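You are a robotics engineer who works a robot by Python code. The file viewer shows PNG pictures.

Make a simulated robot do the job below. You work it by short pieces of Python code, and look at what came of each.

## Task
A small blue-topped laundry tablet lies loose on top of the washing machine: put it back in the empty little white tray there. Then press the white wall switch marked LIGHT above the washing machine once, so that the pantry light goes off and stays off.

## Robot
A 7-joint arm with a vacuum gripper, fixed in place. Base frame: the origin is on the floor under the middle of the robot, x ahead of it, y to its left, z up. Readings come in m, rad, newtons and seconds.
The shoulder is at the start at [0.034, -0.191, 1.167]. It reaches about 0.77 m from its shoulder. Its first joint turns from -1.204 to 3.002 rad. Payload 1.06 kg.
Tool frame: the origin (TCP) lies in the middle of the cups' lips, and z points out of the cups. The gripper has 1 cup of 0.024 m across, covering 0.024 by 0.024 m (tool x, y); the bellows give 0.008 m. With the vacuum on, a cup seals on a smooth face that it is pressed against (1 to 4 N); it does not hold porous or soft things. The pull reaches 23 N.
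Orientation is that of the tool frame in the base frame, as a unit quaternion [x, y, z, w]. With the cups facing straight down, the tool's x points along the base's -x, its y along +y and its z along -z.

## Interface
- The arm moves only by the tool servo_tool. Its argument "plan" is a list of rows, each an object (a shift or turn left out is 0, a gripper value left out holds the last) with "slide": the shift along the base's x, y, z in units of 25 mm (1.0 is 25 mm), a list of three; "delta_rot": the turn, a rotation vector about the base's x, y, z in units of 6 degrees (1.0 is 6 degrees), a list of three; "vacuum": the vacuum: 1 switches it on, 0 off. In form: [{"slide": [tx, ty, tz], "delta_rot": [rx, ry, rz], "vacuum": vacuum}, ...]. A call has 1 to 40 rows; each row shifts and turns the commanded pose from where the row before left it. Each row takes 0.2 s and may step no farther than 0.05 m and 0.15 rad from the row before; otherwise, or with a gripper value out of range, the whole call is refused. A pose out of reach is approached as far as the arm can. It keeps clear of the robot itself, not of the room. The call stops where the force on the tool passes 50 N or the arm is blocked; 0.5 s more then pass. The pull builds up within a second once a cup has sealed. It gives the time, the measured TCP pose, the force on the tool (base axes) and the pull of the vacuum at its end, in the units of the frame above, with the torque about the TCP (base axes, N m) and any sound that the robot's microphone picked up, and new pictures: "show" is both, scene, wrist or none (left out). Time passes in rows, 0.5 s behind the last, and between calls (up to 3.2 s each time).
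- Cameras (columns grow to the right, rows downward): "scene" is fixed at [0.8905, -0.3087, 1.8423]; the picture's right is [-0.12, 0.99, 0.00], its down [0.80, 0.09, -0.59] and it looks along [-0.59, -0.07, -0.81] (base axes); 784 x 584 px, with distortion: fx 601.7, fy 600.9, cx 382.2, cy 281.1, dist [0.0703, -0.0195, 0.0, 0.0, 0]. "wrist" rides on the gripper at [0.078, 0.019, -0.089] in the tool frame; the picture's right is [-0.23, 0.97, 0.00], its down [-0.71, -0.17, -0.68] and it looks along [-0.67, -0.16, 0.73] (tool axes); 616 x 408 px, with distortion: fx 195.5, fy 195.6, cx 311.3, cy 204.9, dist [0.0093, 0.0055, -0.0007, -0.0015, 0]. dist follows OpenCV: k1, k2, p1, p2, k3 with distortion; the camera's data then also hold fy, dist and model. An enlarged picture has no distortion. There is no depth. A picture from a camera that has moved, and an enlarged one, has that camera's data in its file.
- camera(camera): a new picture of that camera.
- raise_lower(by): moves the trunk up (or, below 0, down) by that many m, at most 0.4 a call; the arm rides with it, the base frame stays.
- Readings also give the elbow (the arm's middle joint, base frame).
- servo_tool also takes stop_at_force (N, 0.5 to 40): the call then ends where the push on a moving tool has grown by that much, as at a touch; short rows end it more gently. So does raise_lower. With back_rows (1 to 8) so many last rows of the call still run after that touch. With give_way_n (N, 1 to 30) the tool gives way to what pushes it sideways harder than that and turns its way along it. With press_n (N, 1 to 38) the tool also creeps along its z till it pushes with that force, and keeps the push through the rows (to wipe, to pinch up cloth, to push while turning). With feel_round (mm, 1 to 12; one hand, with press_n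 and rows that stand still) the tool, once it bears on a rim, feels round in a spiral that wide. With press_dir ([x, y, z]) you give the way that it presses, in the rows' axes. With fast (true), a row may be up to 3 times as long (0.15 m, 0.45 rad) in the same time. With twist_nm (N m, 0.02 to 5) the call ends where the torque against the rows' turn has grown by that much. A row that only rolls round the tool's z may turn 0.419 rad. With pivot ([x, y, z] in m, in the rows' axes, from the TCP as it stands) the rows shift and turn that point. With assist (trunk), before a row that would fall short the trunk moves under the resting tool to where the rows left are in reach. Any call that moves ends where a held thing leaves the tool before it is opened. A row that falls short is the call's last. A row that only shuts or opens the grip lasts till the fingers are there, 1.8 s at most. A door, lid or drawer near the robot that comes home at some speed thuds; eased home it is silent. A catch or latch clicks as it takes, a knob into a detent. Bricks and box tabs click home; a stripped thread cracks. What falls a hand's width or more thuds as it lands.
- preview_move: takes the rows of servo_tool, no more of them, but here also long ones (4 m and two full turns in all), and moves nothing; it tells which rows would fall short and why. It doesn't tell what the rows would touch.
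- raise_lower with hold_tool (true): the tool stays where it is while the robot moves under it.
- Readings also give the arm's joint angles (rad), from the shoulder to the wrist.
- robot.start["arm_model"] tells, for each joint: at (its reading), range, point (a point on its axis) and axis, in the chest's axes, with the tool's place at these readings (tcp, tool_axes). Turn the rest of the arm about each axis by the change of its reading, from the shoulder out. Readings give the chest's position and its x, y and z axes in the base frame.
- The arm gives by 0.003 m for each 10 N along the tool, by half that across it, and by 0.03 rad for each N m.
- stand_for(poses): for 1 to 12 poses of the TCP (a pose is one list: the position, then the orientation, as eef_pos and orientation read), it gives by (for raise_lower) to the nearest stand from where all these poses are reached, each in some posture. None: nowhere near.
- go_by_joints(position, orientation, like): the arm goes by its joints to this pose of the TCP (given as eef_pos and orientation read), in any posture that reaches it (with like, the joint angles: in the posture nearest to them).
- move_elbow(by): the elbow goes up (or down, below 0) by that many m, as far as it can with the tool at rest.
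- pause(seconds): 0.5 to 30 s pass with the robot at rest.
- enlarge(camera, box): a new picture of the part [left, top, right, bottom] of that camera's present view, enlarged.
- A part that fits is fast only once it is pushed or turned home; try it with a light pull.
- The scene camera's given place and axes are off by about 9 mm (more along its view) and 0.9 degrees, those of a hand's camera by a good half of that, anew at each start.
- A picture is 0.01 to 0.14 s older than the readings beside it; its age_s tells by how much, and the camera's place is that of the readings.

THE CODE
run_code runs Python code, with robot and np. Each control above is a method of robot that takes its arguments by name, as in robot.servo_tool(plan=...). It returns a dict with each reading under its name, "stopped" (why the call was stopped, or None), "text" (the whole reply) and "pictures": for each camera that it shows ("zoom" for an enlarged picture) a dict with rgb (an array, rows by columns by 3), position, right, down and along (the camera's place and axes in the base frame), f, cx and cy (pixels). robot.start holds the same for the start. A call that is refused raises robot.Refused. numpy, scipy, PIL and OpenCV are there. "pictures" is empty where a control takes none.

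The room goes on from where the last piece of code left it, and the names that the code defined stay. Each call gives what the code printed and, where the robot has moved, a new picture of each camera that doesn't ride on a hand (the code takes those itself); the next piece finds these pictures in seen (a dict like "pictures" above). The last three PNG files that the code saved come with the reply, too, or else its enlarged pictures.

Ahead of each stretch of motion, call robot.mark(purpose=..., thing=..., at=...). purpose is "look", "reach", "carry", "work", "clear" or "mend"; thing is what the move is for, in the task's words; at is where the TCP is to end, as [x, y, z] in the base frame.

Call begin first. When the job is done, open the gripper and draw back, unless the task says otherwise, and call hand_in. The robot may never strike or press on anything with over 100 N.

Request:
begin()

```text
The code runs in /workdir/runs/start0.
clock: 0.0
eef_pos: [0.1609, -0.225, 1.3547]
orientation: [-0.001, 1.0, 0.0, 0.0]
wrist_force: [0.9, -0.5, -0.2]
wrist_torque: [0.03, 0.0, 0.03]
pull: 0.1
joint angles: [0.677, 2.435, 0.403, 1.775, -0.466, 2.011, -2.655]
elbow: [-0.0293, -0.3798, 1.3995]
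trunk travel left (down, up): [-0.452, 0.04]
chest position: [0.0146, 0.0001, 1.1723]
chest axes: [[0.9574, 0.0004, -0.2886], [-0.0004, 1.0, 0.0], [0.2886, 0.0001, 0.9574]]
at 0 s; pictures: scene
```

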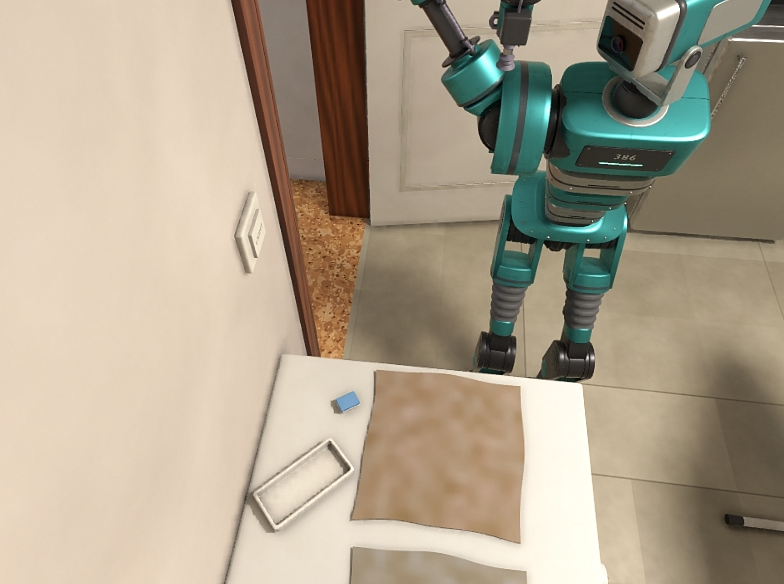

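```python
from PIL import Image
import cv2
print(robot.start.keys())
print(robot.start['arm_model'])
def sv(p,n): Image.fromarray(p['rgb']).save(n)
z1=robot.enlarge(camera='scene',box=[240,370,400,540])
z2=robot.enlarge(camera='scene',box=[200,180,310,290])
w=robot.camera(camera='wrist')
sv(z1['pictures']['zoom'],'z1.png');sv(z2['pictures']['zoom'],'z2.png');sv(w['pictures']['wrist'],'w.png')
for p in (z1['pictures']['zoom'],z2['pictures']['zoom'],w['pictures']['wrist'],robot.start['pictures']['scene']):
    print({k:(v if k!='rgb' else v.shape) for k,v in p.items()})
```

```text
dict_keys(['stopped', 'text', 'clock', 'eef_pos', 'orientation', 'wrist_force', 'wrist_torque', 'pull', 'joint angles', 'elbow', 'trunk travel left (down, up)', 'chest position', 'chest axes', 'pictures', 'arm_model'])
{'at': [0.67632, 2.43508, 0.40352, 1.775, -0.46565, 2.00992, -2.65377], 'range': [[-1.15192, 2.96706], [-0.40143, 2.56563], [-2.56563, 2.56563], [0.03491, 2.51327], [-2.86234, 2.86234], [-2.00713, 2.00713], [-3.00197, 3.00197]], 'point': [[0.02, -0.1244, 0.0], [0.02, -0.1914, 0.0], [-0.0231, -0.2502, 0.0537], [-0.1076, -0.3787, 0.2011], [-0.0604, -0.3574, 0.2792], [0.0346, -0.2247, 0.392], [0.0504, -0.2246, 0.3393]], 'axis': [[0.0, -1.0, 0.0], [-0.7799, 0.0, -0.6259], [-0.4761, -0.6492, 0.5932], [-0.6799, 0.6995, 0.2199], [0.6427, 0.4241, 0.6381], [-0.449, 0.8833, -0.1348], [0.2886, 0.0006, -0.9574]], 'slides': [False, False, False, False, False, False, False], 'tcp': [0.0874, -0.2246, 0.2168], 'tool_axes': [[-0.9574, -0.0001, -0.2886], [-0.0003, 1.0, 0.0005], [0.2886, 0.0006, -0.9574]]}
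{'position': array([ 0.8905, -0.3087,  1.8423]), 'right': array([-0.1171,  0.9931,  0.    ]), 'down': array([ 0.8015,  0.0945, -0.5905]), 'along': array([-0.5865, -0.0691, -0.807 ]), 'f': 2099.4, 'cx': 607.7, 'cy': -309.0, 'age_s': 0.116, 'rgb': (585, 784, 3)}
{'position': array([ 0.8905, -0.3087,  1.8423]), 'right': array([-0.1171,  0.9931,  0.    ]), 'down': array([ 0.8015,  0.0945, -0.5905]), 'along': array([-0.5865, -0.0691, -0.807 ]), 'f': 3203.9, 'cx': 1065.4, 'cy': 537.5, 'age_s': 0.116, 'rgb': (585, 784, 3)}
{'position': array([ 0.0833, -0.2054,  1.444 ]), 'right': array([ 0.2335,  0.9724, -0.0018]), 'down': array([ 0.7079, -0.1687,  0.6858]), 'along': array([ 0.6666, -0.1613, -0.7277]), 'f': 195.5, 'cx': 311.3, 'cy': 204.9, 'fy': 195.6, 'dist': array([ 0.0093,  0.0055, -0.0007, -0.0015,  0.    ]), 'model': 'radial', 'age_s': 0.137, 'rgb': (408, 616, 3)}
{'position': array([ 0.8905, -0.3087,  1.8423]), 'right': array([-0.1171,  0.9931,  0.    ]), 'down': array([ 0.8015,  0.0945, -0.5905]), 'along': array([-0.5865, -0.0691, -0.807 ]), 'f': 601.7, 'cx': 382.2, 'cy': 281.1, 'fy': 600.9, 'dist': array([ 0.0703, -0.0195,  0.    ,  0.    ,  0.    ]), 'model': 'radial', 'age_s': 0.116, 'rgb': (584, 784, 3)}
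at 0 s; pictures: z1.png, z2.png, w.png
```

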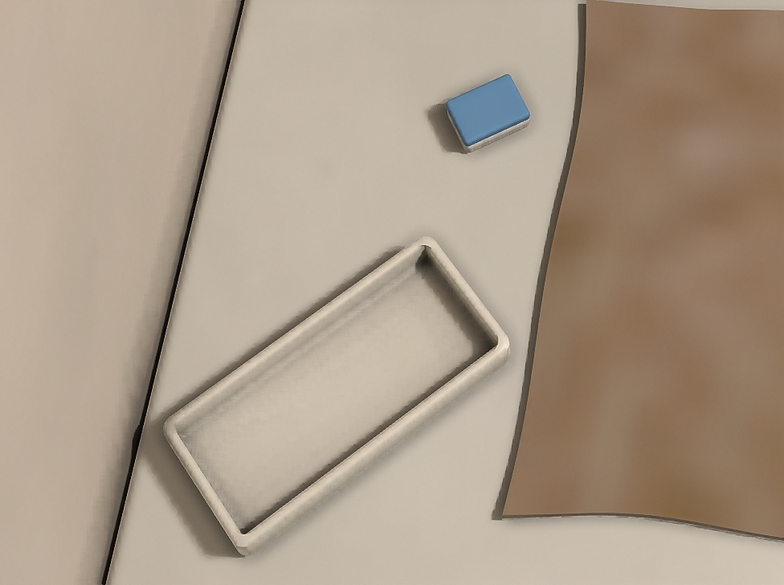

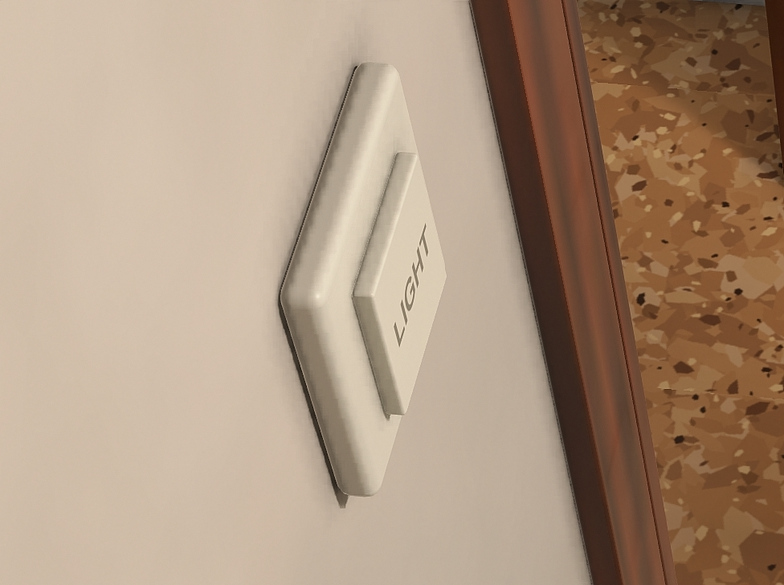

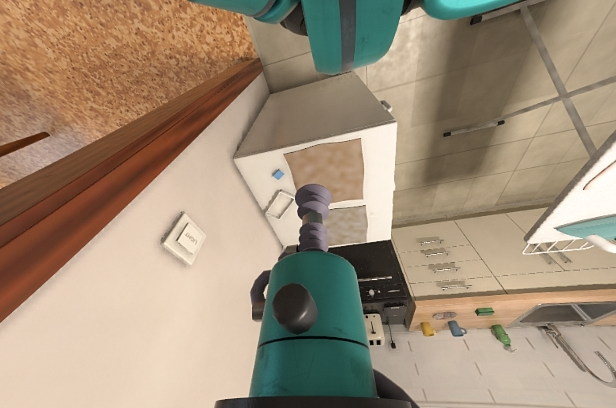

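```python
w1=robot.enlarge(camera='wrist',box=[228,145,330,230])['pictures']['zoom']
w2=robot.enlarge(camera='wrist',box=[135,200,235,275])['pictures']['zoom']
s1=z1['pictures']['zoom'];s2=z2['pictures']['zoom']
sv(w1,'w1.png');sv(w2,'w2.png')
for p in (w1,w2):
    print({k:(v if k!='rgb' else v.shape) for k,v in p.items()})
```

```text
{'position': array([ 0.0833, -0.2054,  1.444 ]), 'right': array([ 0.2335,  0.9724, -0.0018]), 'down': array([ 0.7079, -0.1687,  0.6858]), 'along': array([ 0.6666, -0.1613, -0.7277]), 'f': 945.4, 'cx': 463.3, 'cy': 289.1, 'age_s': 0.137, 'rgb': (411, 616, 3)}
{'position': array([ 0.0833, -0.2054,  1.444 ]), 'right': array([ 0.2335,  0.9724, -0.0018]), 'down': array([ 0.7079, -0.1687,  0.6858]), 'along': array([ 0.6666, -0.1613, -0.7277]), 'f': 1073.9, 'cx': 993.8, 'cy': 26.7, 'age_s': 0.137, 'rgb': (411, 616, 3)}
at 0 s; pictures: w1.png, w2.png
```

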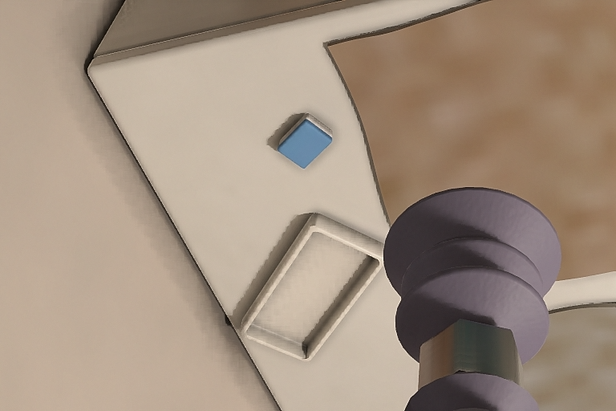

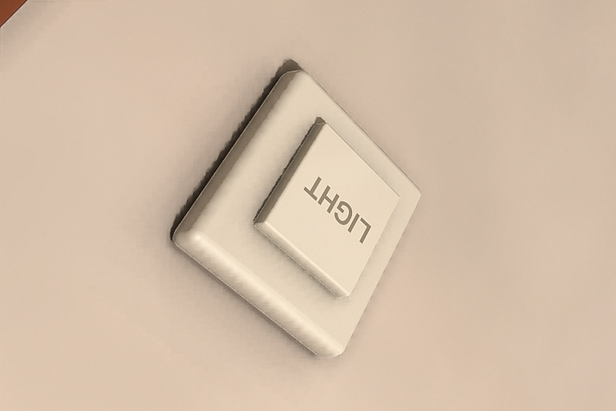

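```python
def ray(p,u,v):
    if 'dist' in p:
        K=np.array([[p['f'],0,p['cx']],[0,p['fy'],p['cy']],[0,0,1]])
        x,y=cv2.undistortPoints(np.array([[[u,v]]],float),K,np.array(p['dist']))[0,0]
    else:
        x=(u-p['cx'])/p['f'];y=(v-p['cy'])/p['f']
    d=x*p['right']+y*p['down']+p['along']
    return np.array(p['position']),d/np.linalg.norm(d)
def tri(*rs):
    A=np.zeros((3,3));b=np.zeros(3)
    for o,d in rs:
        M=np.eye(3)-np.outer(d,d);A+=M;b+=M@o
    X=np.linalg.solve(A,b)
    return X,[round(float(np.linalg.norm(np.cross(X-o,d))),4) for o,d in rs]
def onz(r,z):
    o,d=r;return o+d*(z-o[2])/d[2]
np.set_printoptions(precision=4,suppress=True)
pts={'tab':(s1,(488,110),w1,(305,144)),'A':(s1,(427,241),w1,(315,217)),'D':(s1,(168,424),w1,(243,333)),'C':(s1,(243,543),w1,(306,357)),
'k1':(s2,(416,153),w2,(265,222)),'k2':(s2,(373,296),w2,(347,295)),'k3':(s2,(404,414),w2,(399,197)),'k4':(s2,(446,275),w2,(326,123)),
'cloth':(s1,(587,1),w1,(328,45))}
P={}
for k,(a,pa,b,pb) in pts.items():
    P[k],e=tri(ray(a,*pa),ray(b,*pb));print(k,P[k],e)
```

```text
tab [ 0.4462 -0.4182  0.861 ] [0.0039, 0.0039]
A [ 0.5165 -0.4369  0.8571] [0.0048, 0.0048]
D [ 0.62   -0.5395  0.8655] [0.0045, 0.0045]
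C [ 0.6657 -0.4962  0.862 ] [0.0029, 0.0029]
k1 [ 0.3312 -0.5445  1.2113] [0.0061, 0.0061]
k2 [ 0.3801 -0.5446  1.211 ] [0.0052, 0.0052]
k3 [ 0.3804 -0.5442  1.1625] [0.0055, 0.0055]
k4 [ 0.3314 -0.544   1.1628] [0.0059, 0.0059]
cloth [ 0.3761 -0.3766  0.8551] [0.0039, 0.0039]
at 0 s; pictures: none, as the robot has not moved
```

```python
from scipy.spatial.transform import Rotation as R
cur=np.array(robot.start['eef_pos'])
def row(d,r=(0,0,0),v=None):
    o={'slide':[float(x) for x in np.array(d)/0.025],'delta_rot':[float(x) for x in np.array(r)/np.radians(6)]}
    if v is not None:o['vacuum']=v
    return o
wp=[cur,np.array([0.446,-0.418,0.93]),np.array([0.446,-0.418,0.86]),np.array([0.446,-0.418,0.92]),np.array([0.59,-0.466,0.92]),np.array([0.59,-0.466,0.86]),np.array([0.58,-0.46,0.94])]
pl=[row(b-a) for a,b in zip(wp,wp[1:])]
print(robot.preview_move(plan=pl[:1]))
pl+= [row(np.array([0.356,-0.49,1.187])-wp[-1],(-np.pi/2,0,0)),row((0,-0.06,0))]
print(robot.preview_move(plan=pl)['text'])
sc=robot.start['pictures']['scene'];ww=w['pictures']['wrist']
def ony(r,y):
    o,d=r;return o+d*(y-o[1])/d[1]
for uv in [(231,0),(306,355),(255,0),(320,355)]: print(ony(ray(sc,*uv),-0.56),ony(ray(sc,*uv),-0.545))
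```

```text
{'stopped': None, 'text': 'would fall short: row 1 (row 1: joint 1, 7 at its end (1 is at the shoulder); short by 0.038 m and 0.0 rad; another posture of the arm reaches the last pose; with assist the robot looks for a place from which the rows are in reach)', 'would fall short': 'row 1 (row 1: joint 1, 7 at its end (1 is at the shoulder); short by 0.038 m and 0.0 rad; another posture of the arm reaches the last pose; with assist the robot looks for a place from which the rows are in reach)', 'pictures': {}}
would fall short: row 1, 2, 3, 4, 5, 6, 7 (row 1: joint 1, 7 at its end (1 is at the shoulder); short by 0.038 m and 0.0 rad; another posture of the arm reaches the last pose; with assist the robot looks for a place from which the rows are in reach)
[ 0.24   -0.56    1.4661] [ 0.2789 -0.545   1.4886]
[ 0.2405 -0.56    0.6346] [ 0.2793 -0.545   0.7067]
[ 0.1573 -0.56    1.4207] [ 0.2011 -0.545   1.4459]
[ 0.1427 -0.56    0.4607] [ 0.1874 -0.545   0.5432]
at 0 s; pictures: scene
```

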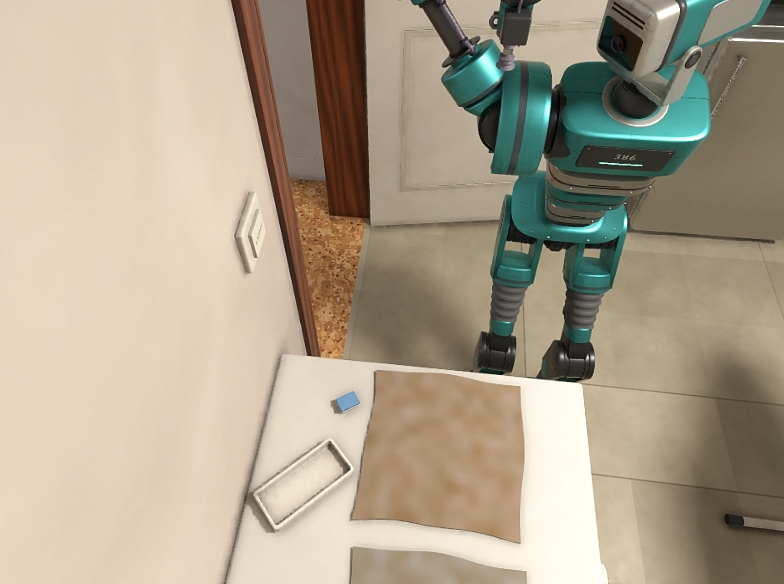

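```python
from scipy.optimize import least_squares
am=robot.start['arm_model']
q0=np.array(am['at']);rng=np.array(am['range']);PT=np.array(am['point']);AX=np.array(am['axis'])
AX/=np.linalg.norm(AX,axis=1)[:,None]
Cp=np.array(robot.start['chest position']);CA=np.array(robot.start['chest axes']).T
def fk(q,Cp=Cp,CA=CA):
    Rm=np.eye(3);t=np.zeros(3);js=[]
    for i in range(7):
        js.append(Cp+CA@(Rm@PT[i]+t))
        Ri=R.from_rotvec(AX[i]*(q[i]-q0[i])).as_matrix()
        t=Rm@(PT[i]-Ri@PT[i])+t;Rm=Rm@Ri
    return Cp+CA@(Rm@np.array(am['tcp'])+t),CA@Rm@np.array(am['tool_axes']).T,np.array(js)
print(fk(q0))
Rd=R.from_quat([0,1,0,0])
def ik(p,Rt,qi,wt=1e-3):
    def f(q):
        a,b,_=fk(q)
        return np.r_[(a-p),0.3*(R.from_matrix(b)*Rt.inv()).as_rotvec(),wt*(q-qi)]
    s=least_squares(f,np.clip(qi,rng[:,0]+1e-4,rng[:,1]-1e-4),bounds=(rng[:,0],rng[:,1]))
    return s.x,np.linalg.norm(s.fun[:6])
rs=np.random.RandomState(0)
sol=[]
for i in range(60):
    q,e=ik(np.array([0.446,-0.418,0.93]),Rd,rs.uniform(rng[:,0],rng[:,1]))
    if e<1e-3: sol.append(q)
for q in sorted(sol,key=lambda q:q[0]): print(q,fk(q)[2][3])
```

```text
(array([ 0.1609, -0.2244,  1.3546]), array([[-0.9999, -0.0005, -0.    ],
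       [-0.0005,  1.    ,  0.0006],
       [-0.    ,  0.0006, -0.9999]]), array([[ 0.0338, -0.1243,  1.1665],
       [ 0.0338, -0.1913,  1.1665],
       [ 0.0081, -0.2501,  1.2304],
       [-0.0302, -0.3786,  1.3959],
       [ 0.0375, -0.3573,  1.457 ],
       [ 0.1609, -0.2245,  1.5376],
       [ 0.1609, -0.2244,  1.4826]]))
[-1.1519  1.9248  1.2358  1.7038  1.5858 -1.3503  0.4784] [ 0.164  -0.4648  1.1735]
[-0.8118  2.0129  0.772   1.7011  1.7273 -1.1825  0.4634] [ 0.1745 -0.4553  1.2143]
[-0.6894  2.0906  0.5735  1.6967  1.8208 -1.0834  0.4405] [ 0.1831 -0.4453  1.2372]
[-0.6352  2.2497  0.1642  1.2949 -0.8155  0.9473  3.002 ] [ 0.2053 -0.4231  1.2596]
[-0.5798  2.5219 -0.2583  1.4082 -0.2483  0.7374  2.6807] [ 0.2365 -0.3724  1.3004]
[-0.5634  2.5656  0.0272  1.6068  2.5161 -0.7004  0.0661] [ 0.244  -0.3549  1.3109]
[-0.5633  2.5656  0.0271  1.6069  2.5161 -0.7003  0.0662] [ 0.244  -0.3549  1.3109]
[-0.5489  2.4242  0.1451  1.6506  2.2607 -0.7778  0.2319] [ 0.2243 -0.3864  1.2986]
[ 0.8906  0.8367 -0.2769  1.6623  0.9633 -2.0071  0.2801] [ 0.1737 -0.4099  1.0102]
[ 0.8906  0.8366 -0.2769  1.6623  0.9632 -2.0071  0.2801] [ 0.1737 -0.4099  1.0101]
[ 0.8906  0.8368 -0.2771  1.6624  0.9635 -2.007   0.2803] [ 0.1737 -0.4099  1.0102]
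[ 0.8906  0.8367 -0.277   1.6624  0.9634 -2.007   0.2803] [ 0.1737 -0.4099  1.0102]
[ 0.8906  0.8367 -0.277   1.6623  0.9634 -2.007   0.2802] [ 0.1737 -0.4099  1.0102]
[ 0.9317  0.9452 -0.4136  1.6776  1.0887 -1.9102  0.3471] [ 0.1659 -0.429   1.0328]
[ 0.9499  0.9745 -0.4578  1.6809  1.1214 -1.8814  0.3629] [ 0.1641 -0.4337  1.0398]
[ 0.9519  0.8688 -0.127   1.2947 -2.3254  1.9516  3.002 ] [ 0.1774 -0.4192  1.0277]
[ 0.9539  0.9804 -0.4671  1.6816  1.1279 -1.8755  0.3659] [ 0.1638 -0.4346  1.0412]
[ 1.2038  1.1549 -0.888   1.6973  1.3296 -1.6652  0.443 ] [ 0.1574 -0.4582  1.0936]
[ 1.2715 -0.0377  0.7652  1.3132 -0.7088 -2.0071 -0.8148] [ 0.2961 -0.1996  1.0151]
[ 1.2716 -0.0377  0.7652  1.3132 -0.7088 -2.0071 -0.8148] [ 0.2961 -0.1996  1.0151]
[ 1.273   1.177  -0.9851  1.6989  1.3608 -1.6285  0.4514] [ 0.1572 -0.4606  1.1029]
[ 1.2741 -0.0779  1.0529  1.6617  2.1791  2.0071  1.8562] [ 0.2933 -0.1925  1.0101]
[ 1.2742 -0.0779  1.0529  1.6617  2.1791  2.0071  1.8562] [ 0.2933 -0.1925  1.0101]
[ 1.2742 -0.0779  1.053   1.6617  2.1791  2.0071  1.8561] [ 0.2933 -0.1925  1.0101]
[ 1.355  -0.0916  0.9117  1.287  -0.8701 -1.9218 -0.8903] [ 0.3065 -0.1861  1.0346]
[ 1.5332  1.2226 -1.3274  1.7022  1.4516 -1.5179  0.4696] [ 0.1583 -0.4653  1.1311]
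[ 1.5573 -0.2108  1.3904  1.694   1.8569  1.7157  1.7069] [ 0.3222 -0.1556  1.0807]
[ 1.613  -0.1819  1.347   1.243  -1.2797 -1.6545 -1.0206] [ 0.3277 -0.164   1.0979]
[ 1.8406  1.2294 -1.716   1.7038  1.5406 -1.4065  0.4779] [ 0.1615 -0.466   1.1594]
[ 1.9242 -0.2087  1.816   1.7034  1.5416  1.3326  1.6581] [ 0.3345 -0.1558  1.1778]
[ 1.9267 -0.166   1.8681  1.2362 -1.7278 -1.322  -1.0407] [ 0.3357 -0.1683  1.1772]
[ 2.0223 -0.177   1.9309  1.7018  1.4512  1.2244  1.6665] [ 0.3332 -0.1644  1.2043]
[2.3339 0.0467 2.3121 1.67   1.0266 0.8508 1.8208] [ 0.3103 -0.2264  1.2854]
[2.3582 0.0757 2.3443 1.6633 0.9727 0.8207 1.8503] [ 0.3067 -0.2344  1.2909]
[2.4183 0.1608 2.4294 1.6386 0.8066 0.7492 1.9503] [ 0.2958 -0.258   1.3033]
[2.4955 0.3132 2.5656 1.5759 0.4748 0.6782 2.1747] [ 0.2757 -0.299   1.3138]
[2.4955 0.3132 2.5656 1.5759 0.4749 0.6782 2.1747] [ 0.2757 -0.299   1.3138]
[2.4955 0.3132 2.5656 1.576  0.4749 0.6781 2.1746] [ 0.2757 -0.299   1.3138]
at 0 s; pictures: none, as the robot has not moved
```

```python
def line(p0,p1,rv=(0,0,0),n=16):
    return [row((np.array(p1)-p0)/n,np.array(rv)/n) for i in range(n)]
for yaw in [0,-15,15,-30,30,-45,45,-60,60,-90,90]:
    pl=line(cur,wp[1],(0,0,np.radians(yaw)))+[row(b-a) for a,b in zip(wp[1:],wp[2:])]
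    print(yaw,robot.preview_move(plan=pl)['text'])
q=q0.copy()
for s in np.linspace(0,1,17):
    q,e=ik(cur+(wp[1]-cur)*s,Rd,q);print(q,round(e,4),fk(q)[2][3])
```

```text
0 would fall short: row 16, 17, 18, 19, 20, 21 (row 16: joint 1, 7 at its end (1 is at the shoulder); short by 0.034 m and 0.0 rad; the last pose is in reach with the trunk moved by -0.05 m; with assist the robot looks for a place from which the rows are in reach)
-15 would fall short: row 19, 20, 21 (row 19: joint 1, 7 at its end (1 is at the shoulder); short by 0.102 m and 0.0 rad; the last pose is in reach with the trunk moved by -0.05 m; with assist the robot looks for a place from which the rows are in reach)
15 would fall short: row 12, 13, 14, 15, 16, 17, 18, 19, 20, 21 (row 12: joint 7 at its end (1 is at the shoulder); short by 0.017 m and 0.017 rad; the last pose is in reach with the trunk moved by -0.05 m; with assist the robot looks for a place from which the rows are in reach)
-30 would fall short: row 19, 20, 21 (row 19: joint 1, 7 at its end (1 is at the shoulder); short by 0.055 m and 0.0 rad; the last pose is in reach with the trunk moved by -0.05 m; with assist the robot looks for a place from which the rows are in reach)
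30 would fall short: row 10, 11, 12, 13, 14, 15, 16, 17, 18, 19, 20, 21 (row 10: joint 7 at its end (1 is at the shoulder); short by 0.017 m and 0.017 rad; the last pose is in reach with the trunk moved by -0.05 m; with assist the robot looks for a place from which the rows are in reach)
-45 would fall short: row 19, 20, 21 (row 19: joint 1, 2 at its end (1 is at the shoulder); short by 0.042 m and 0.0 rad; the last pose is in reach with the trunk moved by -0.05 m; with assist the robot looks for a place from which the rows are in reach)
45 would fall short: row 9, 10, 11, 12, 13, 14, 15, 16, 17, 18, 19, 20, 21 (row 9: joint 7 at its end (1 is at the shoulder); short by 0.029 m and 0.035 rad; the last pose is in reach with the trunk moved by -0.05 m; with assist the robot looks for a place from which the rows are in reach)
-60 would fall short: row 19, 20, 21 (row 19: joint 1, 2 at its end (1 is at the shoulder); short by 0.042 m and 0.0 rad; the last pose is in reach with the trunk moved by -0.05 m; with assist the robot looks for a place from which the rows are in reach)
60 would fall short: row 8, 9, 10, 11, 12, 13, 14, 15, 16, 17, 18, 19, 20, 21 (row 8: joint 6, 7 at its end (1 is at the shoulder); short by 0.022 m and 0.052 rad; the last pose is in reach with the trunk moved by -0.05 m; with assist the robot looks for a place from which the rows are in reach)
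-90 would fall short: row 19, 20, 21 (row 19: joint 1, 2 at its end (1 is at the shoulder); short by 0.042 m and 0.0 rad; the last pose is in reach with the trunk moved by -0.05 m; with assist the robot looks for a place from which the rows are in reach)
90 would fall short: row 6, 7, 8, 9, 10, 11, 12, 13, 14, 15, 16, 17, 18, 19, 20, 21 (row 6: joint 6, 7 at its end (1 is at the shoulder); short by 0.012 m and 0.035 rad; the last pose is in reach with the trunk moved by -0.05 m; with assist the robot looks for a place from which the rows are in reach)
[ 0.6853  2.4442  0.3875  1.7751 -0.4631  2.0071 -2.6669] 0.0 [-0.0327 -0.3768  1.3967]
[ 0.669   2.3878  0.3491  1.8401 -0.5316  1.9415 -2.6708] 0.0 [-0.0243 -0.3906  1.3872]
[ 0.6468  2.3342  0.3078  1.8917 -0.6037  1.8795 -2.6769] 0.0 [-0.0149 -0.4033  1.3774]
[ 0.6185  2.2836  0.2649  1.93   -0.6784  1.8204 -2.6858] 0.0 [-0.0048 -0.4146  1.3676]
[ 0.5835  2.2367  0.2218  1.955  -0.754   1.763  -2.6982] 0.0 [ 0.0059 -0.4246  1.3578]
[ 0.5408  2.1943  0.1805  1.9668 -0.8285  1.706  -2.7148] 0.0 [ 0.017  -0.4332  1.3482]
[ 0.4891  2.1572  0.1435  1.9654 -0.8996  1.6482 -2.7358] 0.0 [ 0.0285 -0.4403  1.3391]
[ 0.4262  2.1262  0.1137  1.951  -0.9645  1.5883 -2.7612] 0.0 [ 0.0406 -0.4459  1.3306]
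[ 0.3503  2.102   0.094   1.9238 -1.0208  1.5253 -2.7911] 0.0 [ 0.0535 -0.45    1.323 ]
[ 0.2598  2.0853  0.0864  1.8843 -1.0658  1.459  -2.8252] 0.0 [ 0.0674 -0.4527  1.316 ]
[ 0.1545  2.0767  0.0915  1.8327 -1.0973  1.3894 -2.8639] 0.0 [ 0.0826 -0.4539  1.3096]
[ 0.0355  2.0768  0.1085  1.7695 -1.1133  1.3174 -2.9076] 0.0 [ 0.0993 -0.4536  1.3032]
[-0.0947  2.0851  0.1353  1.695  -1.1126  1.2449 -2.9569] 0.0 [ 0.1175 -0.452   1.2963]
[-0.246   2.0791  0.205   1.6063 -1.1208  1.1977 -3.0011] 0.0 [ 0.1359 -0.4519  1.2825]
[-0.5421  1.9724  0.5541  1.4926 -1.2686  1.283  -3.0019] 0.0 [ 0.1479 -0.463   1.2369]
[-1.1519  1.896   1.3099  1.3845 -1.5116  1.4376 -3.002 ] 0.0045 [ 0.1565 -0.4682  1.1746]
[-1.1519  1.9525  1.2093  1.3103 -1.4894  1.3387 -3.002 ] 0.0172 [ 0.1713 -0.4612  1.1737]
at 0 s; pictures: scene
```

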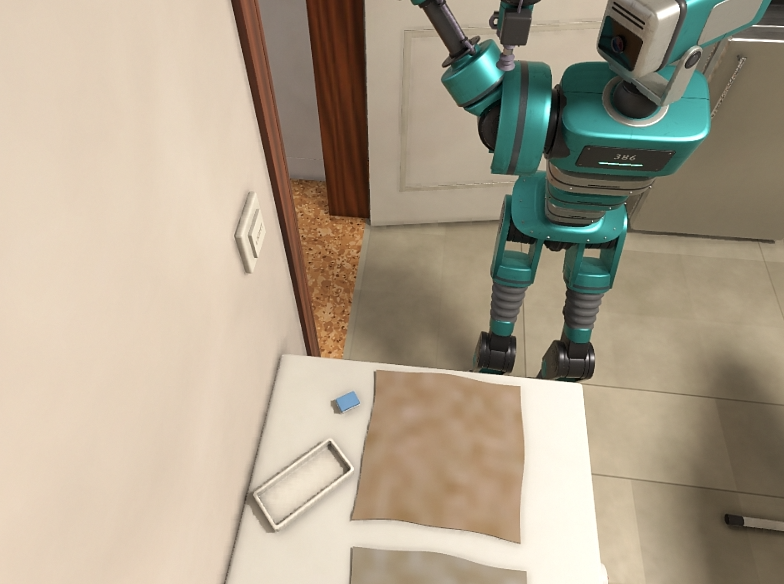

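```python
a=robot.enlarge(camera='scene',box=[430,160,700,400])['pictures']['zoom'];sv(a,'a.png')
b=robot.enlarge(camera='scene',box=[390,0,600,160])['pictures']['zoom'];sv(b,'b.png')
for l,r in [((495,352),(568,360)),((512,268),(588,274)),((520,228),(600,235))]:
    o,d1=ray(sc,*l);o,d2=ray(sc,*r)
    for z in np.arange(0,1.2,0.01):
        p1=onz((o,d1),z);p2=onz((o,d2),z)
        if abs(p1[1]+p2[1])<0.003: print(p1,p2)
for uv in [(243,0),(104,583)]: print(onz(ray(s1,*uv),0.848))
print(tri(ray(sc,283,354),ray(w1,89,66)))
def Q(yaw): return list((R.from_rotvec([0,0,np.radians(yaw)])*Rd).as_quat())
print(robot.stand_for(poses=[[0.446,-0.418,0.86]+Q(-45),[0.59,-0.466,0.86]+Q(-45)]))
```

```text
[ 0.0386 -0.0973  0.39  ] [0.0395 0.0981 0.39  ]
[-0.0619 -0.0931  0.64  ] [-0.0647  0.0923  0.64  ]
[-0.0987 -0.093   0.75  ] [-0.0977  0.0925  0.75  ]
[ 0.392 -0.562  0.848]
[ 0.6857 -0.5599  0.848 ]
(array([ 0.3581, -0.5544,  0.8426]), [0.0058, 0.0058])
{'stopped': None, 'text': 'by: None', 'by': None, 'pictures': {}}
at 0 s; pictures: scene, a.png, b.png
```

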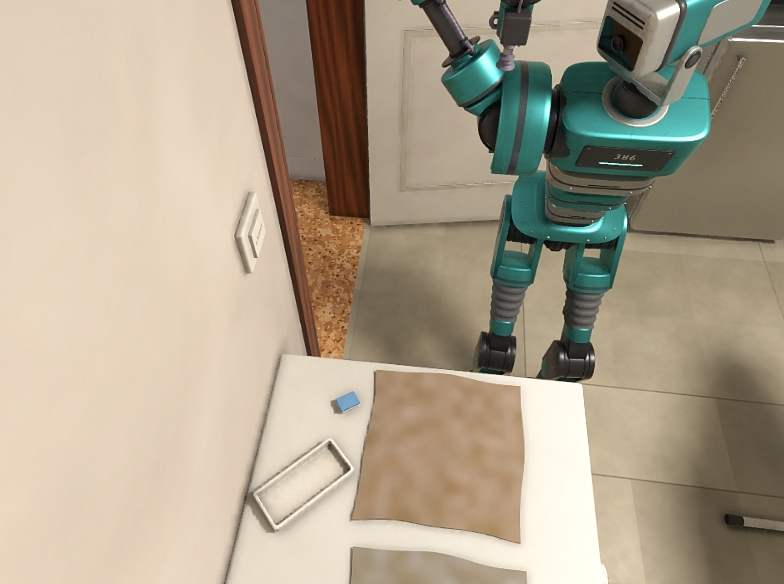

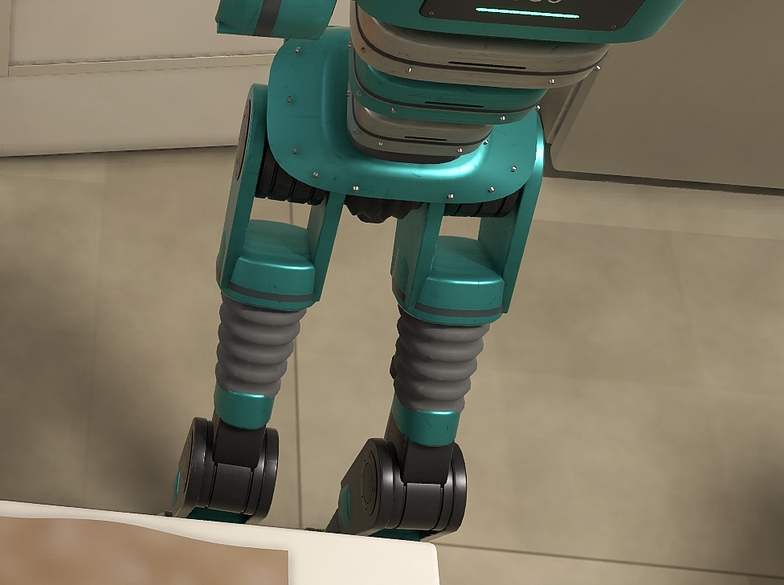

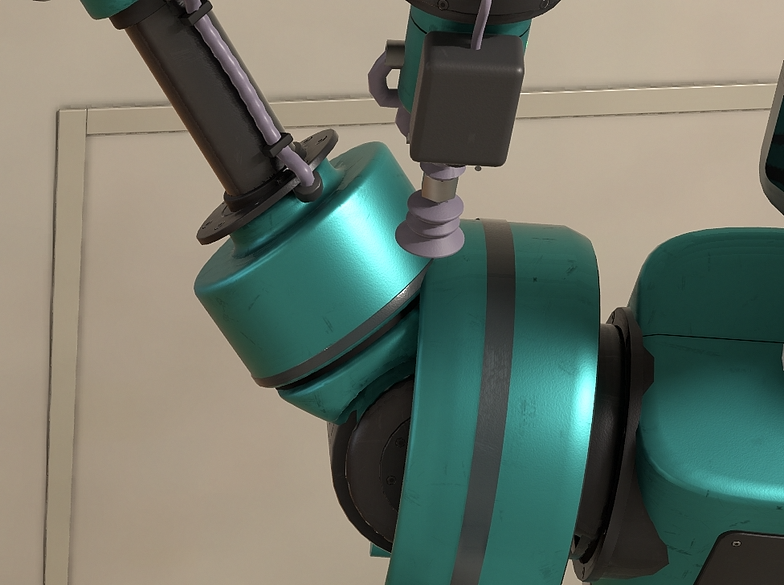

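```python
def proj(p,X):
    d=np.array(X)-p['position'];x=d@p['right']/(d@p['along']);y=d@p['down']/(d@p['along'])
    if 'dist' in p:
        K=np.array([[p['f'],0,p['cx']],[0,p['fy'],p['cy']],[0,0,1]])
        return cv2.projectPoints(np.array([[x,y,1.]]),np.zeros(3),np.zeros(3),K,np.array(p['dist']))[0][0,0]
    return np.array([p['cx']+p['f']*x,p['cy']+p['f']*y])
print(proj(b,cur),b['f'])
def Q(yaw): return [float(x) for x in (R.from_rotvec([0,0,np.radians(yaw)])*Rd).as_quat()]
for yaw in (0,-45,-90):
  for p in ([0.446,-0.418,0.86],[0.564,-0.44,0.86],[0.59,-0.466,0.86],[0.58,-0.46,0.94]):
    print(yaw,p,robot.stand_for(poses=[p+Q(yaw)])['text'])
```

```text
[439.4516 238.8396] 2231.9
0 [0.446, -0.418, 0.86] by: -0.1
0 [0.564, -0.44, 0.86] by: -0.2
0 [0.59, -0.466, 0.86] by: None
0 [0.58, -0.46, 0.94] by: None
-45 [0.446, -0.418, 0.86] by: -0.1
-45 [0.564, -0.44, 0.86] by: -0.2
-45 [0.59, -0.466, 0.86] by: None
-45 [0.58, -0.46, 0.94] by: None
-90 [0.446, -0.418, 0.86] by: -0.1
-90 [0.564, -0.44, 0.86] by: -0.2
-90 [0.59, -0.466, 0.86] by: None
-90 [0.58, -0.46, 0.94] by: None
at 0 s; pictures: scene
```

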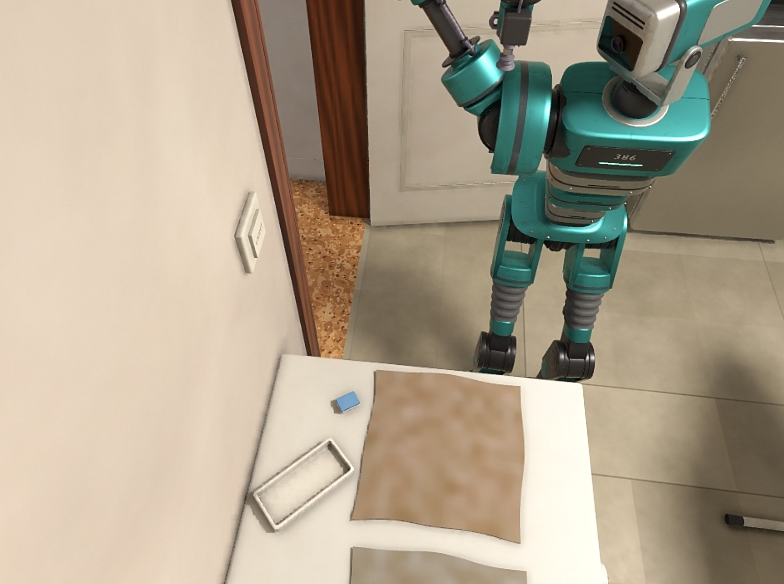

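```python
def prof(n):
    t=np.linspace(0,1,n+1);return t*t*(3-2*t)
def smooth(d,rv=(0,0,0),vmax=0.045,wmax=0.13,nmin=3):
    d=np.array(d,float);rv=np.array(rv,float)
    n=int(max(nmin,np.ceil(1.5*np.linalg.norm(d)/vmax),np.ceil(1.5*np.linalg.norm(rv)/wmax)))
    return [row(d*s,rv*s) for s in np.diff(prof(n))]
tgt=np.array([0.446,-0.418,1.135])
pl=smooth(tgt-cur,(0,0,np.radians(-45)))
pv=robot.preview_move(plan=pl);print(len(pl),pv['text'])
if 'row ' not in pv['text']:
    robot.mark(purpose='reach',thing='laundry tablet',at=[0.446,-0.418,0.861])
    r=robot.servo_tool(plan=pl,show='wrist');print(r['text'])
    wA=r['pictures']['wrist'];sv(wA,'w.png')
```

```text
14 every row is in reach
at 0 s; pictures: scene
```

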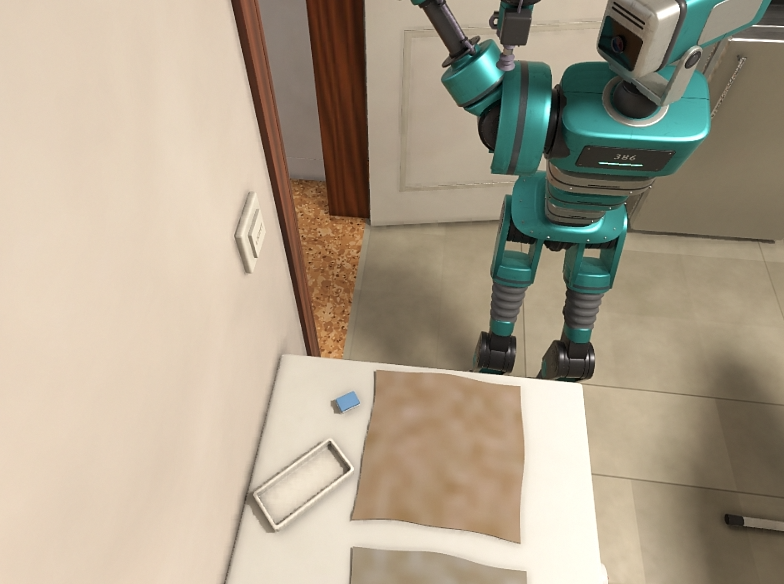

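```python
robot.mark(purpose='reach',thing='laundry tablet',at=[0.446,-0.418,0.861])
r=robot.servo_tool(plan=pl,show='wrist');print(r['text'])
wA=r['pictures']['wrist'];sv(wA,'w.png');rA=r
```

```text
clock: 3.2
eef_pos: [0.446, -0.4188, 1.1346]
orientation: [0.382, 0.924, 0.002, 0.001]
wrist_force: [-0.6, 0.1, 0.0]
wrist_torque: [0.03, 0.0, 0.01]
pull: 0.1
joint angles: [-0.241, 2.316, 0.192, 1.171, -0.808, 1.447, -2.524]
elbow: [0.1626, -0.4095, 1.3313]
joints allow a turn about the tool's z of: [5.585, -0.524]
trunk travel left (down, up): [-0.452, 0.04]
chest position: [0.0145, -0.0001, 1.1722]
chest axes: [[0.9574, 0.0001, -0.2889], [0.0, 1.0, 0.0002], [0.2889, -0.0002, 0.9574]]
at 3 s; pictures: scene, w.png
```

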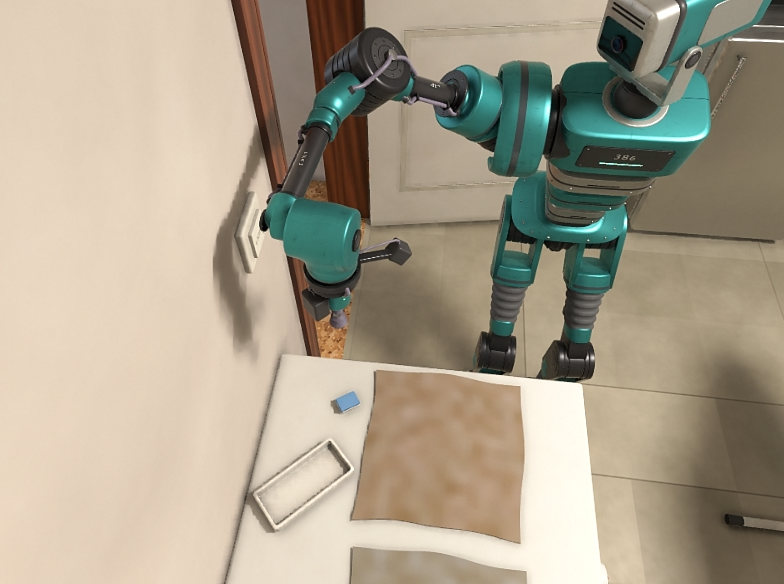

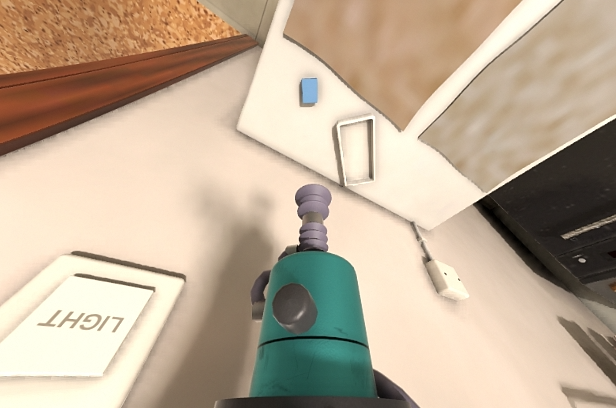

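```python
print(fk(np.array(r['joint angles']))[2])
print('wrist outer',onz(ray(sc,260,222),1.318),'elbow outer',onz(ray(sc,324,68),1.32))
w3=robot.enlarge(camera='wrist',box=[225,65,415,195])['pictures']['zoom'];sv(w3,'w3.png')
w4=robot.enlarge(camera='wrist',box=[0,245,200,390])['pictures']['zoom'];sv(w4,'w4.png')
s3=robot.enlarge(camera='scene',box=[230,180,430,340])['pictures']['zoom'];sv(s3,'s3.png')
print(proj(s3,r['eef_pos']))
for k in P: print(k,proj(w3,P[k]),proj(w4,P[k]))
```

```text
[[ 0.0338 -0.1243  1.1665]
 [ 0.0338 -0.1913  1.1665]
 [ 0.0651 -0.2578  1.2194]
 [ 0.1642 -0.4093  1.3317]
 [ 0.2504 -0.445   1.3405]
 [ 0.4456 -0.418   1.3176]
 [ 0.4457 -0.4179  1.2626]]
wrist outer [ 0.4416 -0.5042  1.318 ] elbow outer [ 0.1438 -0.4808  1.32  ]
[431.5052 503.4977]
tab [278.5392  70.0341] [ 864.8567 -443.9373]
A [366.3357 172.3115] [ 943.7691 -352.0092]
D [397.4568 377.7556] [ 971.7412 -167.3537]
C [485.8945 359.676 ] [1051.23   -183.6039]
k1 [-777.7032  994.2916] [-84.5061 386.7959]
k2 [-384.6933 1007.7604] [268.7357 398.9018]
k3 [-226.8689  734.9185] [410.5901 153.6684]
k4 [-493.8987  687.7248] [170.5807 111.2501]
cloth [ 191.0692 -120.0033] [ 786.2376 -614.7451]
at 3 s; pictures: w3.png, w4.png, s3.png
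```

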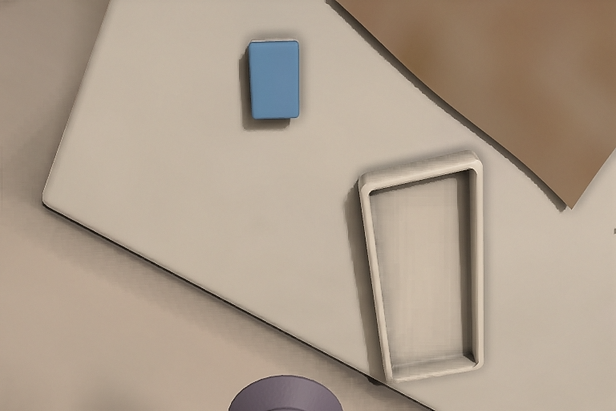

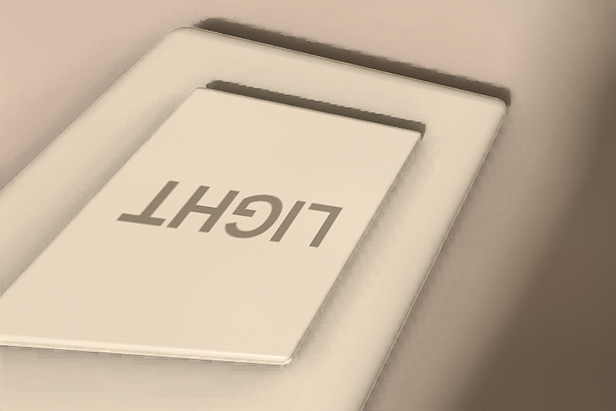

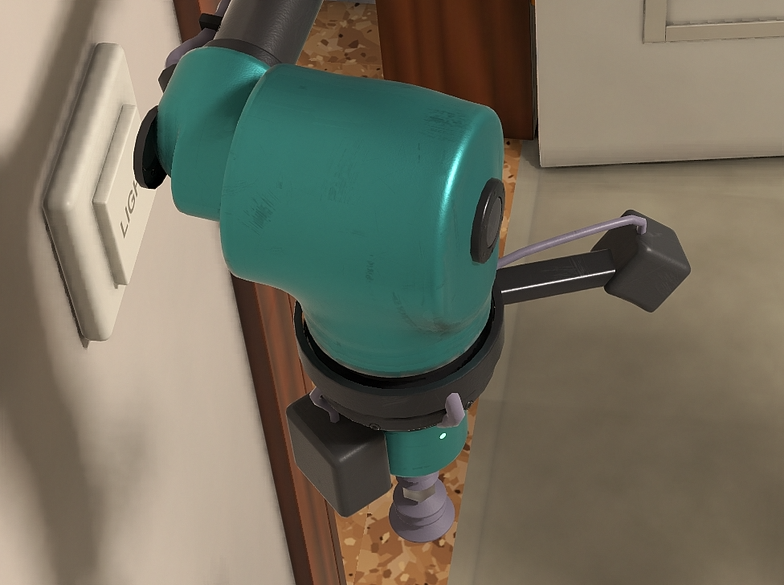

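```python
R0=R.from_quat(robot.start['orientation']);RA=R.from_quat(rA['orientation'])
obs=[]
for k,(a_,pa,b_,pb) in pts.items():
    obs+= [(k,a_,None,pa),(k,b_,R0,pb)]
obs+=[('tab',w3,RA,(275,80.5)),('A',w3,RA,(364,184)),('B',w3,RA,(478,161)),('B',s1,None,(505,343)),('C',w3,RA,(480,367)),('D',w3,RA,(390,380)),
('k4',w4,RA,(198,87)),('k3',w4,RA,(421,133)),('k2',w4,RA,(291,359)),('corner',w3,RA,(43,202)),('corner',w1,R0,(89,68)),('cl2',w3,RA,(571,208)),('cl2',s1,None,(503,516))]
fixed=[(np.array(robot.start['eef_pos']),b,None,(430.5,239)),(np.array(rA['eef_pos']),s3,None,(422,514))]
def corr(p,Rt,x):
    q=dict(p)
    if Rt is None: dp=x[0:3];dr=R.from_rotvec(x[3:6])
    else: dp=Rt.apply(x[6:9]);dr=R.from_rotvec(Rt.apply(x[9:12]))
    q['position']=p['position']+dp
    for k in('right','down','along'):q[k]=dr.apply(p[k])
    return q
def BA():
    names=sorted({o[0] for o in obs})
    X0=[tri(*[ray(o[1],*o[3]) for o in obs if o[0]==n])[0] for n in names]
    def f(x):
        res=list(x[:12]/np.r_[[0.007]*3,[0.01]*3,[0.004]*3,[0.006]*3])
        for n,p,Rt,uv in obs:
            i=names.index(n);res+=list((proj(corr(p,Rt,x),x[12+3*i:15+3*i])-uv)/p['f']/(0.001 if Rt is None else 0.003))
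        for X,p,Rt,uv in fixed: res+=list((proj(corr(p,Rt,x),X)-uv)/p['f']/(0.0015 if Rt is None else 0.006))
        return np.array(res)
    s=least_squares(f,np.r_[np.zeros(12),np.ravel(X0)])
    cov=np.linalg.inv(s.jac.T@s.jac);sd=np.sqrt(np.diag(cov))
    print('cost',s.cost,s.x[:12])
    out={}
    for i,n in enumerate(names): out[n]=s.x[12+3*i:15+3*i];print(n,out[n],sd[12+3*i:15+3*i])
    return s.x[:12],out
xc,PP=BA()
w5=robot.enlarge(camera='wrist',box=[270,170,360,230])['pictures']['zoom']
im=w5['rgb'].copy()
for t in np.linspace(0,2*np.pi,60):
    X=np.array(rA['eef_pos'])+RA.apply([0.012*np.cos(t),0.012*np.sin(t),0])
    cv2.circle(im,tuple(int(v) for v in proj(w5,X)),1,(255,0,0),-1)
    cv2.circle(im,tuple(int(v) for v in proj(corr(w5,RA,xc),X)),1,(0,255,0),-1)
Image.fromarray(im).save('w5.png')
```

```text
cost 13.184689840218304 [-0.0063  0.0002 -0.0027 -0.0005 -0.0013 -0.0059  0.0066 -0.0005 -0.0102
  0.0042  0.0105 -0.    ]
A [ 0.5116 -0.4389  0.8587] [0.002  0.0018 0.0042]
B [ 0.5585 -0.3936  0.8645] [0.002  0.0018 0.0042]
C [ 0.6599 -0.4977  0.8644] [0.0021 0.0022 0.0042]
D [ 0.6127 -0.5422  0.8647] [0.002  0.0023 0.0043]
cl2 [ 0.6326 -0.3853  0.852 ] [0.0021 0.0018 0.0041]
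cloth [ 0.3694 -0.378   0.8515] [0.0023 0.0019 0.0041]
corner [ 0.3513 -0.5573  0.8426] [0.0021 0.0026 0.0054]
k1 [ 0.3258 -0.5439  1.2154] [0.0022 0.0013 0.0026]
k2 [ 0.3743 -0.5443  1.214 ] [0.0021 0.0014 0.0025]
k3 [ 0.3739 -0.5443  1.1651] [0.002  0.0015 0.0026]
k4 [ 0.3249 -0.5439  1.1652] [0.002  0.0014 0.0027]
tab [ 0.4397 -0.4198  0.8585] [0.002  0.0017 0.0043]
at 3 s; pictures: w5.png
```

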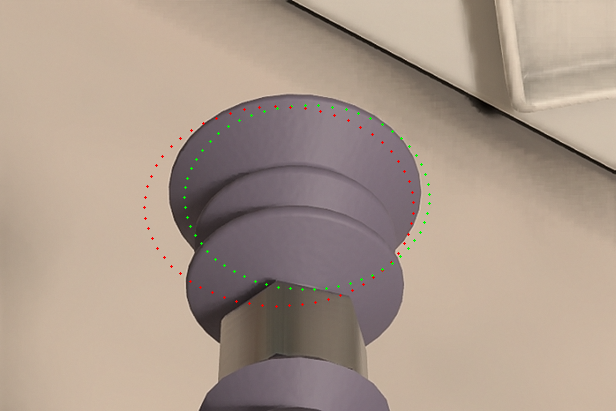

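```python
fixed.append((np.array(rA['eef_pos']),w5,RA,(295,192)))
r=robot.raise_lower(by=-0.2);print(r['text']);rB=r;RB=R.from_quat(r['orientation'])
wB=robot.camera(camera='wrist')['pictures']['wrist'];sv(wB,'w.png')
w6=robot.enlarge(camera='wrist',box=[250,100,460,260])['pictures']['zoom'];sv(w6,'w6.png')
s4=robot.enlarge(camera='scene',box=[280,330,410,430])['pictures']['zoom'];sv(s4,'s4.png')
xc,PP=BA()
print(proj(corr(w6,RB,xc),PP['tab']),proj(corr(s4,None,xc),r['eef_pos']))
```

```text
clock: 6.2
eef_pos: [0.4458, -0.4179, 0.9351]
orientation: [0.382, 0.924, 0.001, 0.0]
wrist_force: [0.6, -0.1, 0.3]
wrist_torque: [-0.02, 0.01, 0.01]
pull: 0.1
joint angles: [0.281, 2.15, 0.229, 1.372, -1.007, 1.529, -2.4]
elbow: [0.1653, -0.4384, 1.1119]
trunk travel left (down, up): [-0.252, 0.24]
chest position: [0.0657, -0.0008, 0.9747]
chest axes: [[0.8143, 0.0, -0.5805], [0.0, 1.0, 0.0], [0.5805, 0.0, 0.8143]]
cost 13.367032770146047 [-0.0062  0.0001 -0.0023 -0.0005 -0.0016 -0.006   0.0061  0.0006 -0.0113
  0.0055  0.01    0.0002]
A [ 0.5124 -0.4388  0.8602] [0.0014 0.0014 0.0034]
B [ 0.5592 -0.3936  0.866 ] [0.0015 0.0013 0.0034]
C [ 0.6605 -0.4976  0.866 ] [0.0017 0.0017 0.0033]
D [ 0.6134 -0.542   0.8663] [0.0016 0.0019 0.0033]
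cl2 [ 0.6332 -0.3853  0.8534] [0.0017 0.0014 0.0033]
cloth [ 0.3703 -0.378   0.8528] [0.0017 0.0015 0.0035]
corner [ 0.3522 -0.5573  0.8439] [0.0013 0.0025 0.0048]
k1 [ 0.3268 -0.5437  1.2166] [0.0014 0.0012 0.0016]
k2 [ 0.3754 -0.544   1.2153] [0.001  0.0012 0.0012]
k3 [ 0.375  -0.544   1.1665] [0.001  0.0013 0.0013]
k4 [ 0.326  -0.5437  1.1665] [0.0011 0.0012 0.0013]
tab [ 0.4405 -0.4198  0.8599] [0.0013 0.0013 0.0036]
[185.5889 111.02  ] [399.3059 321.6813]
at 6 s; pictures: scene, w.png, w6.png, s4.png
```

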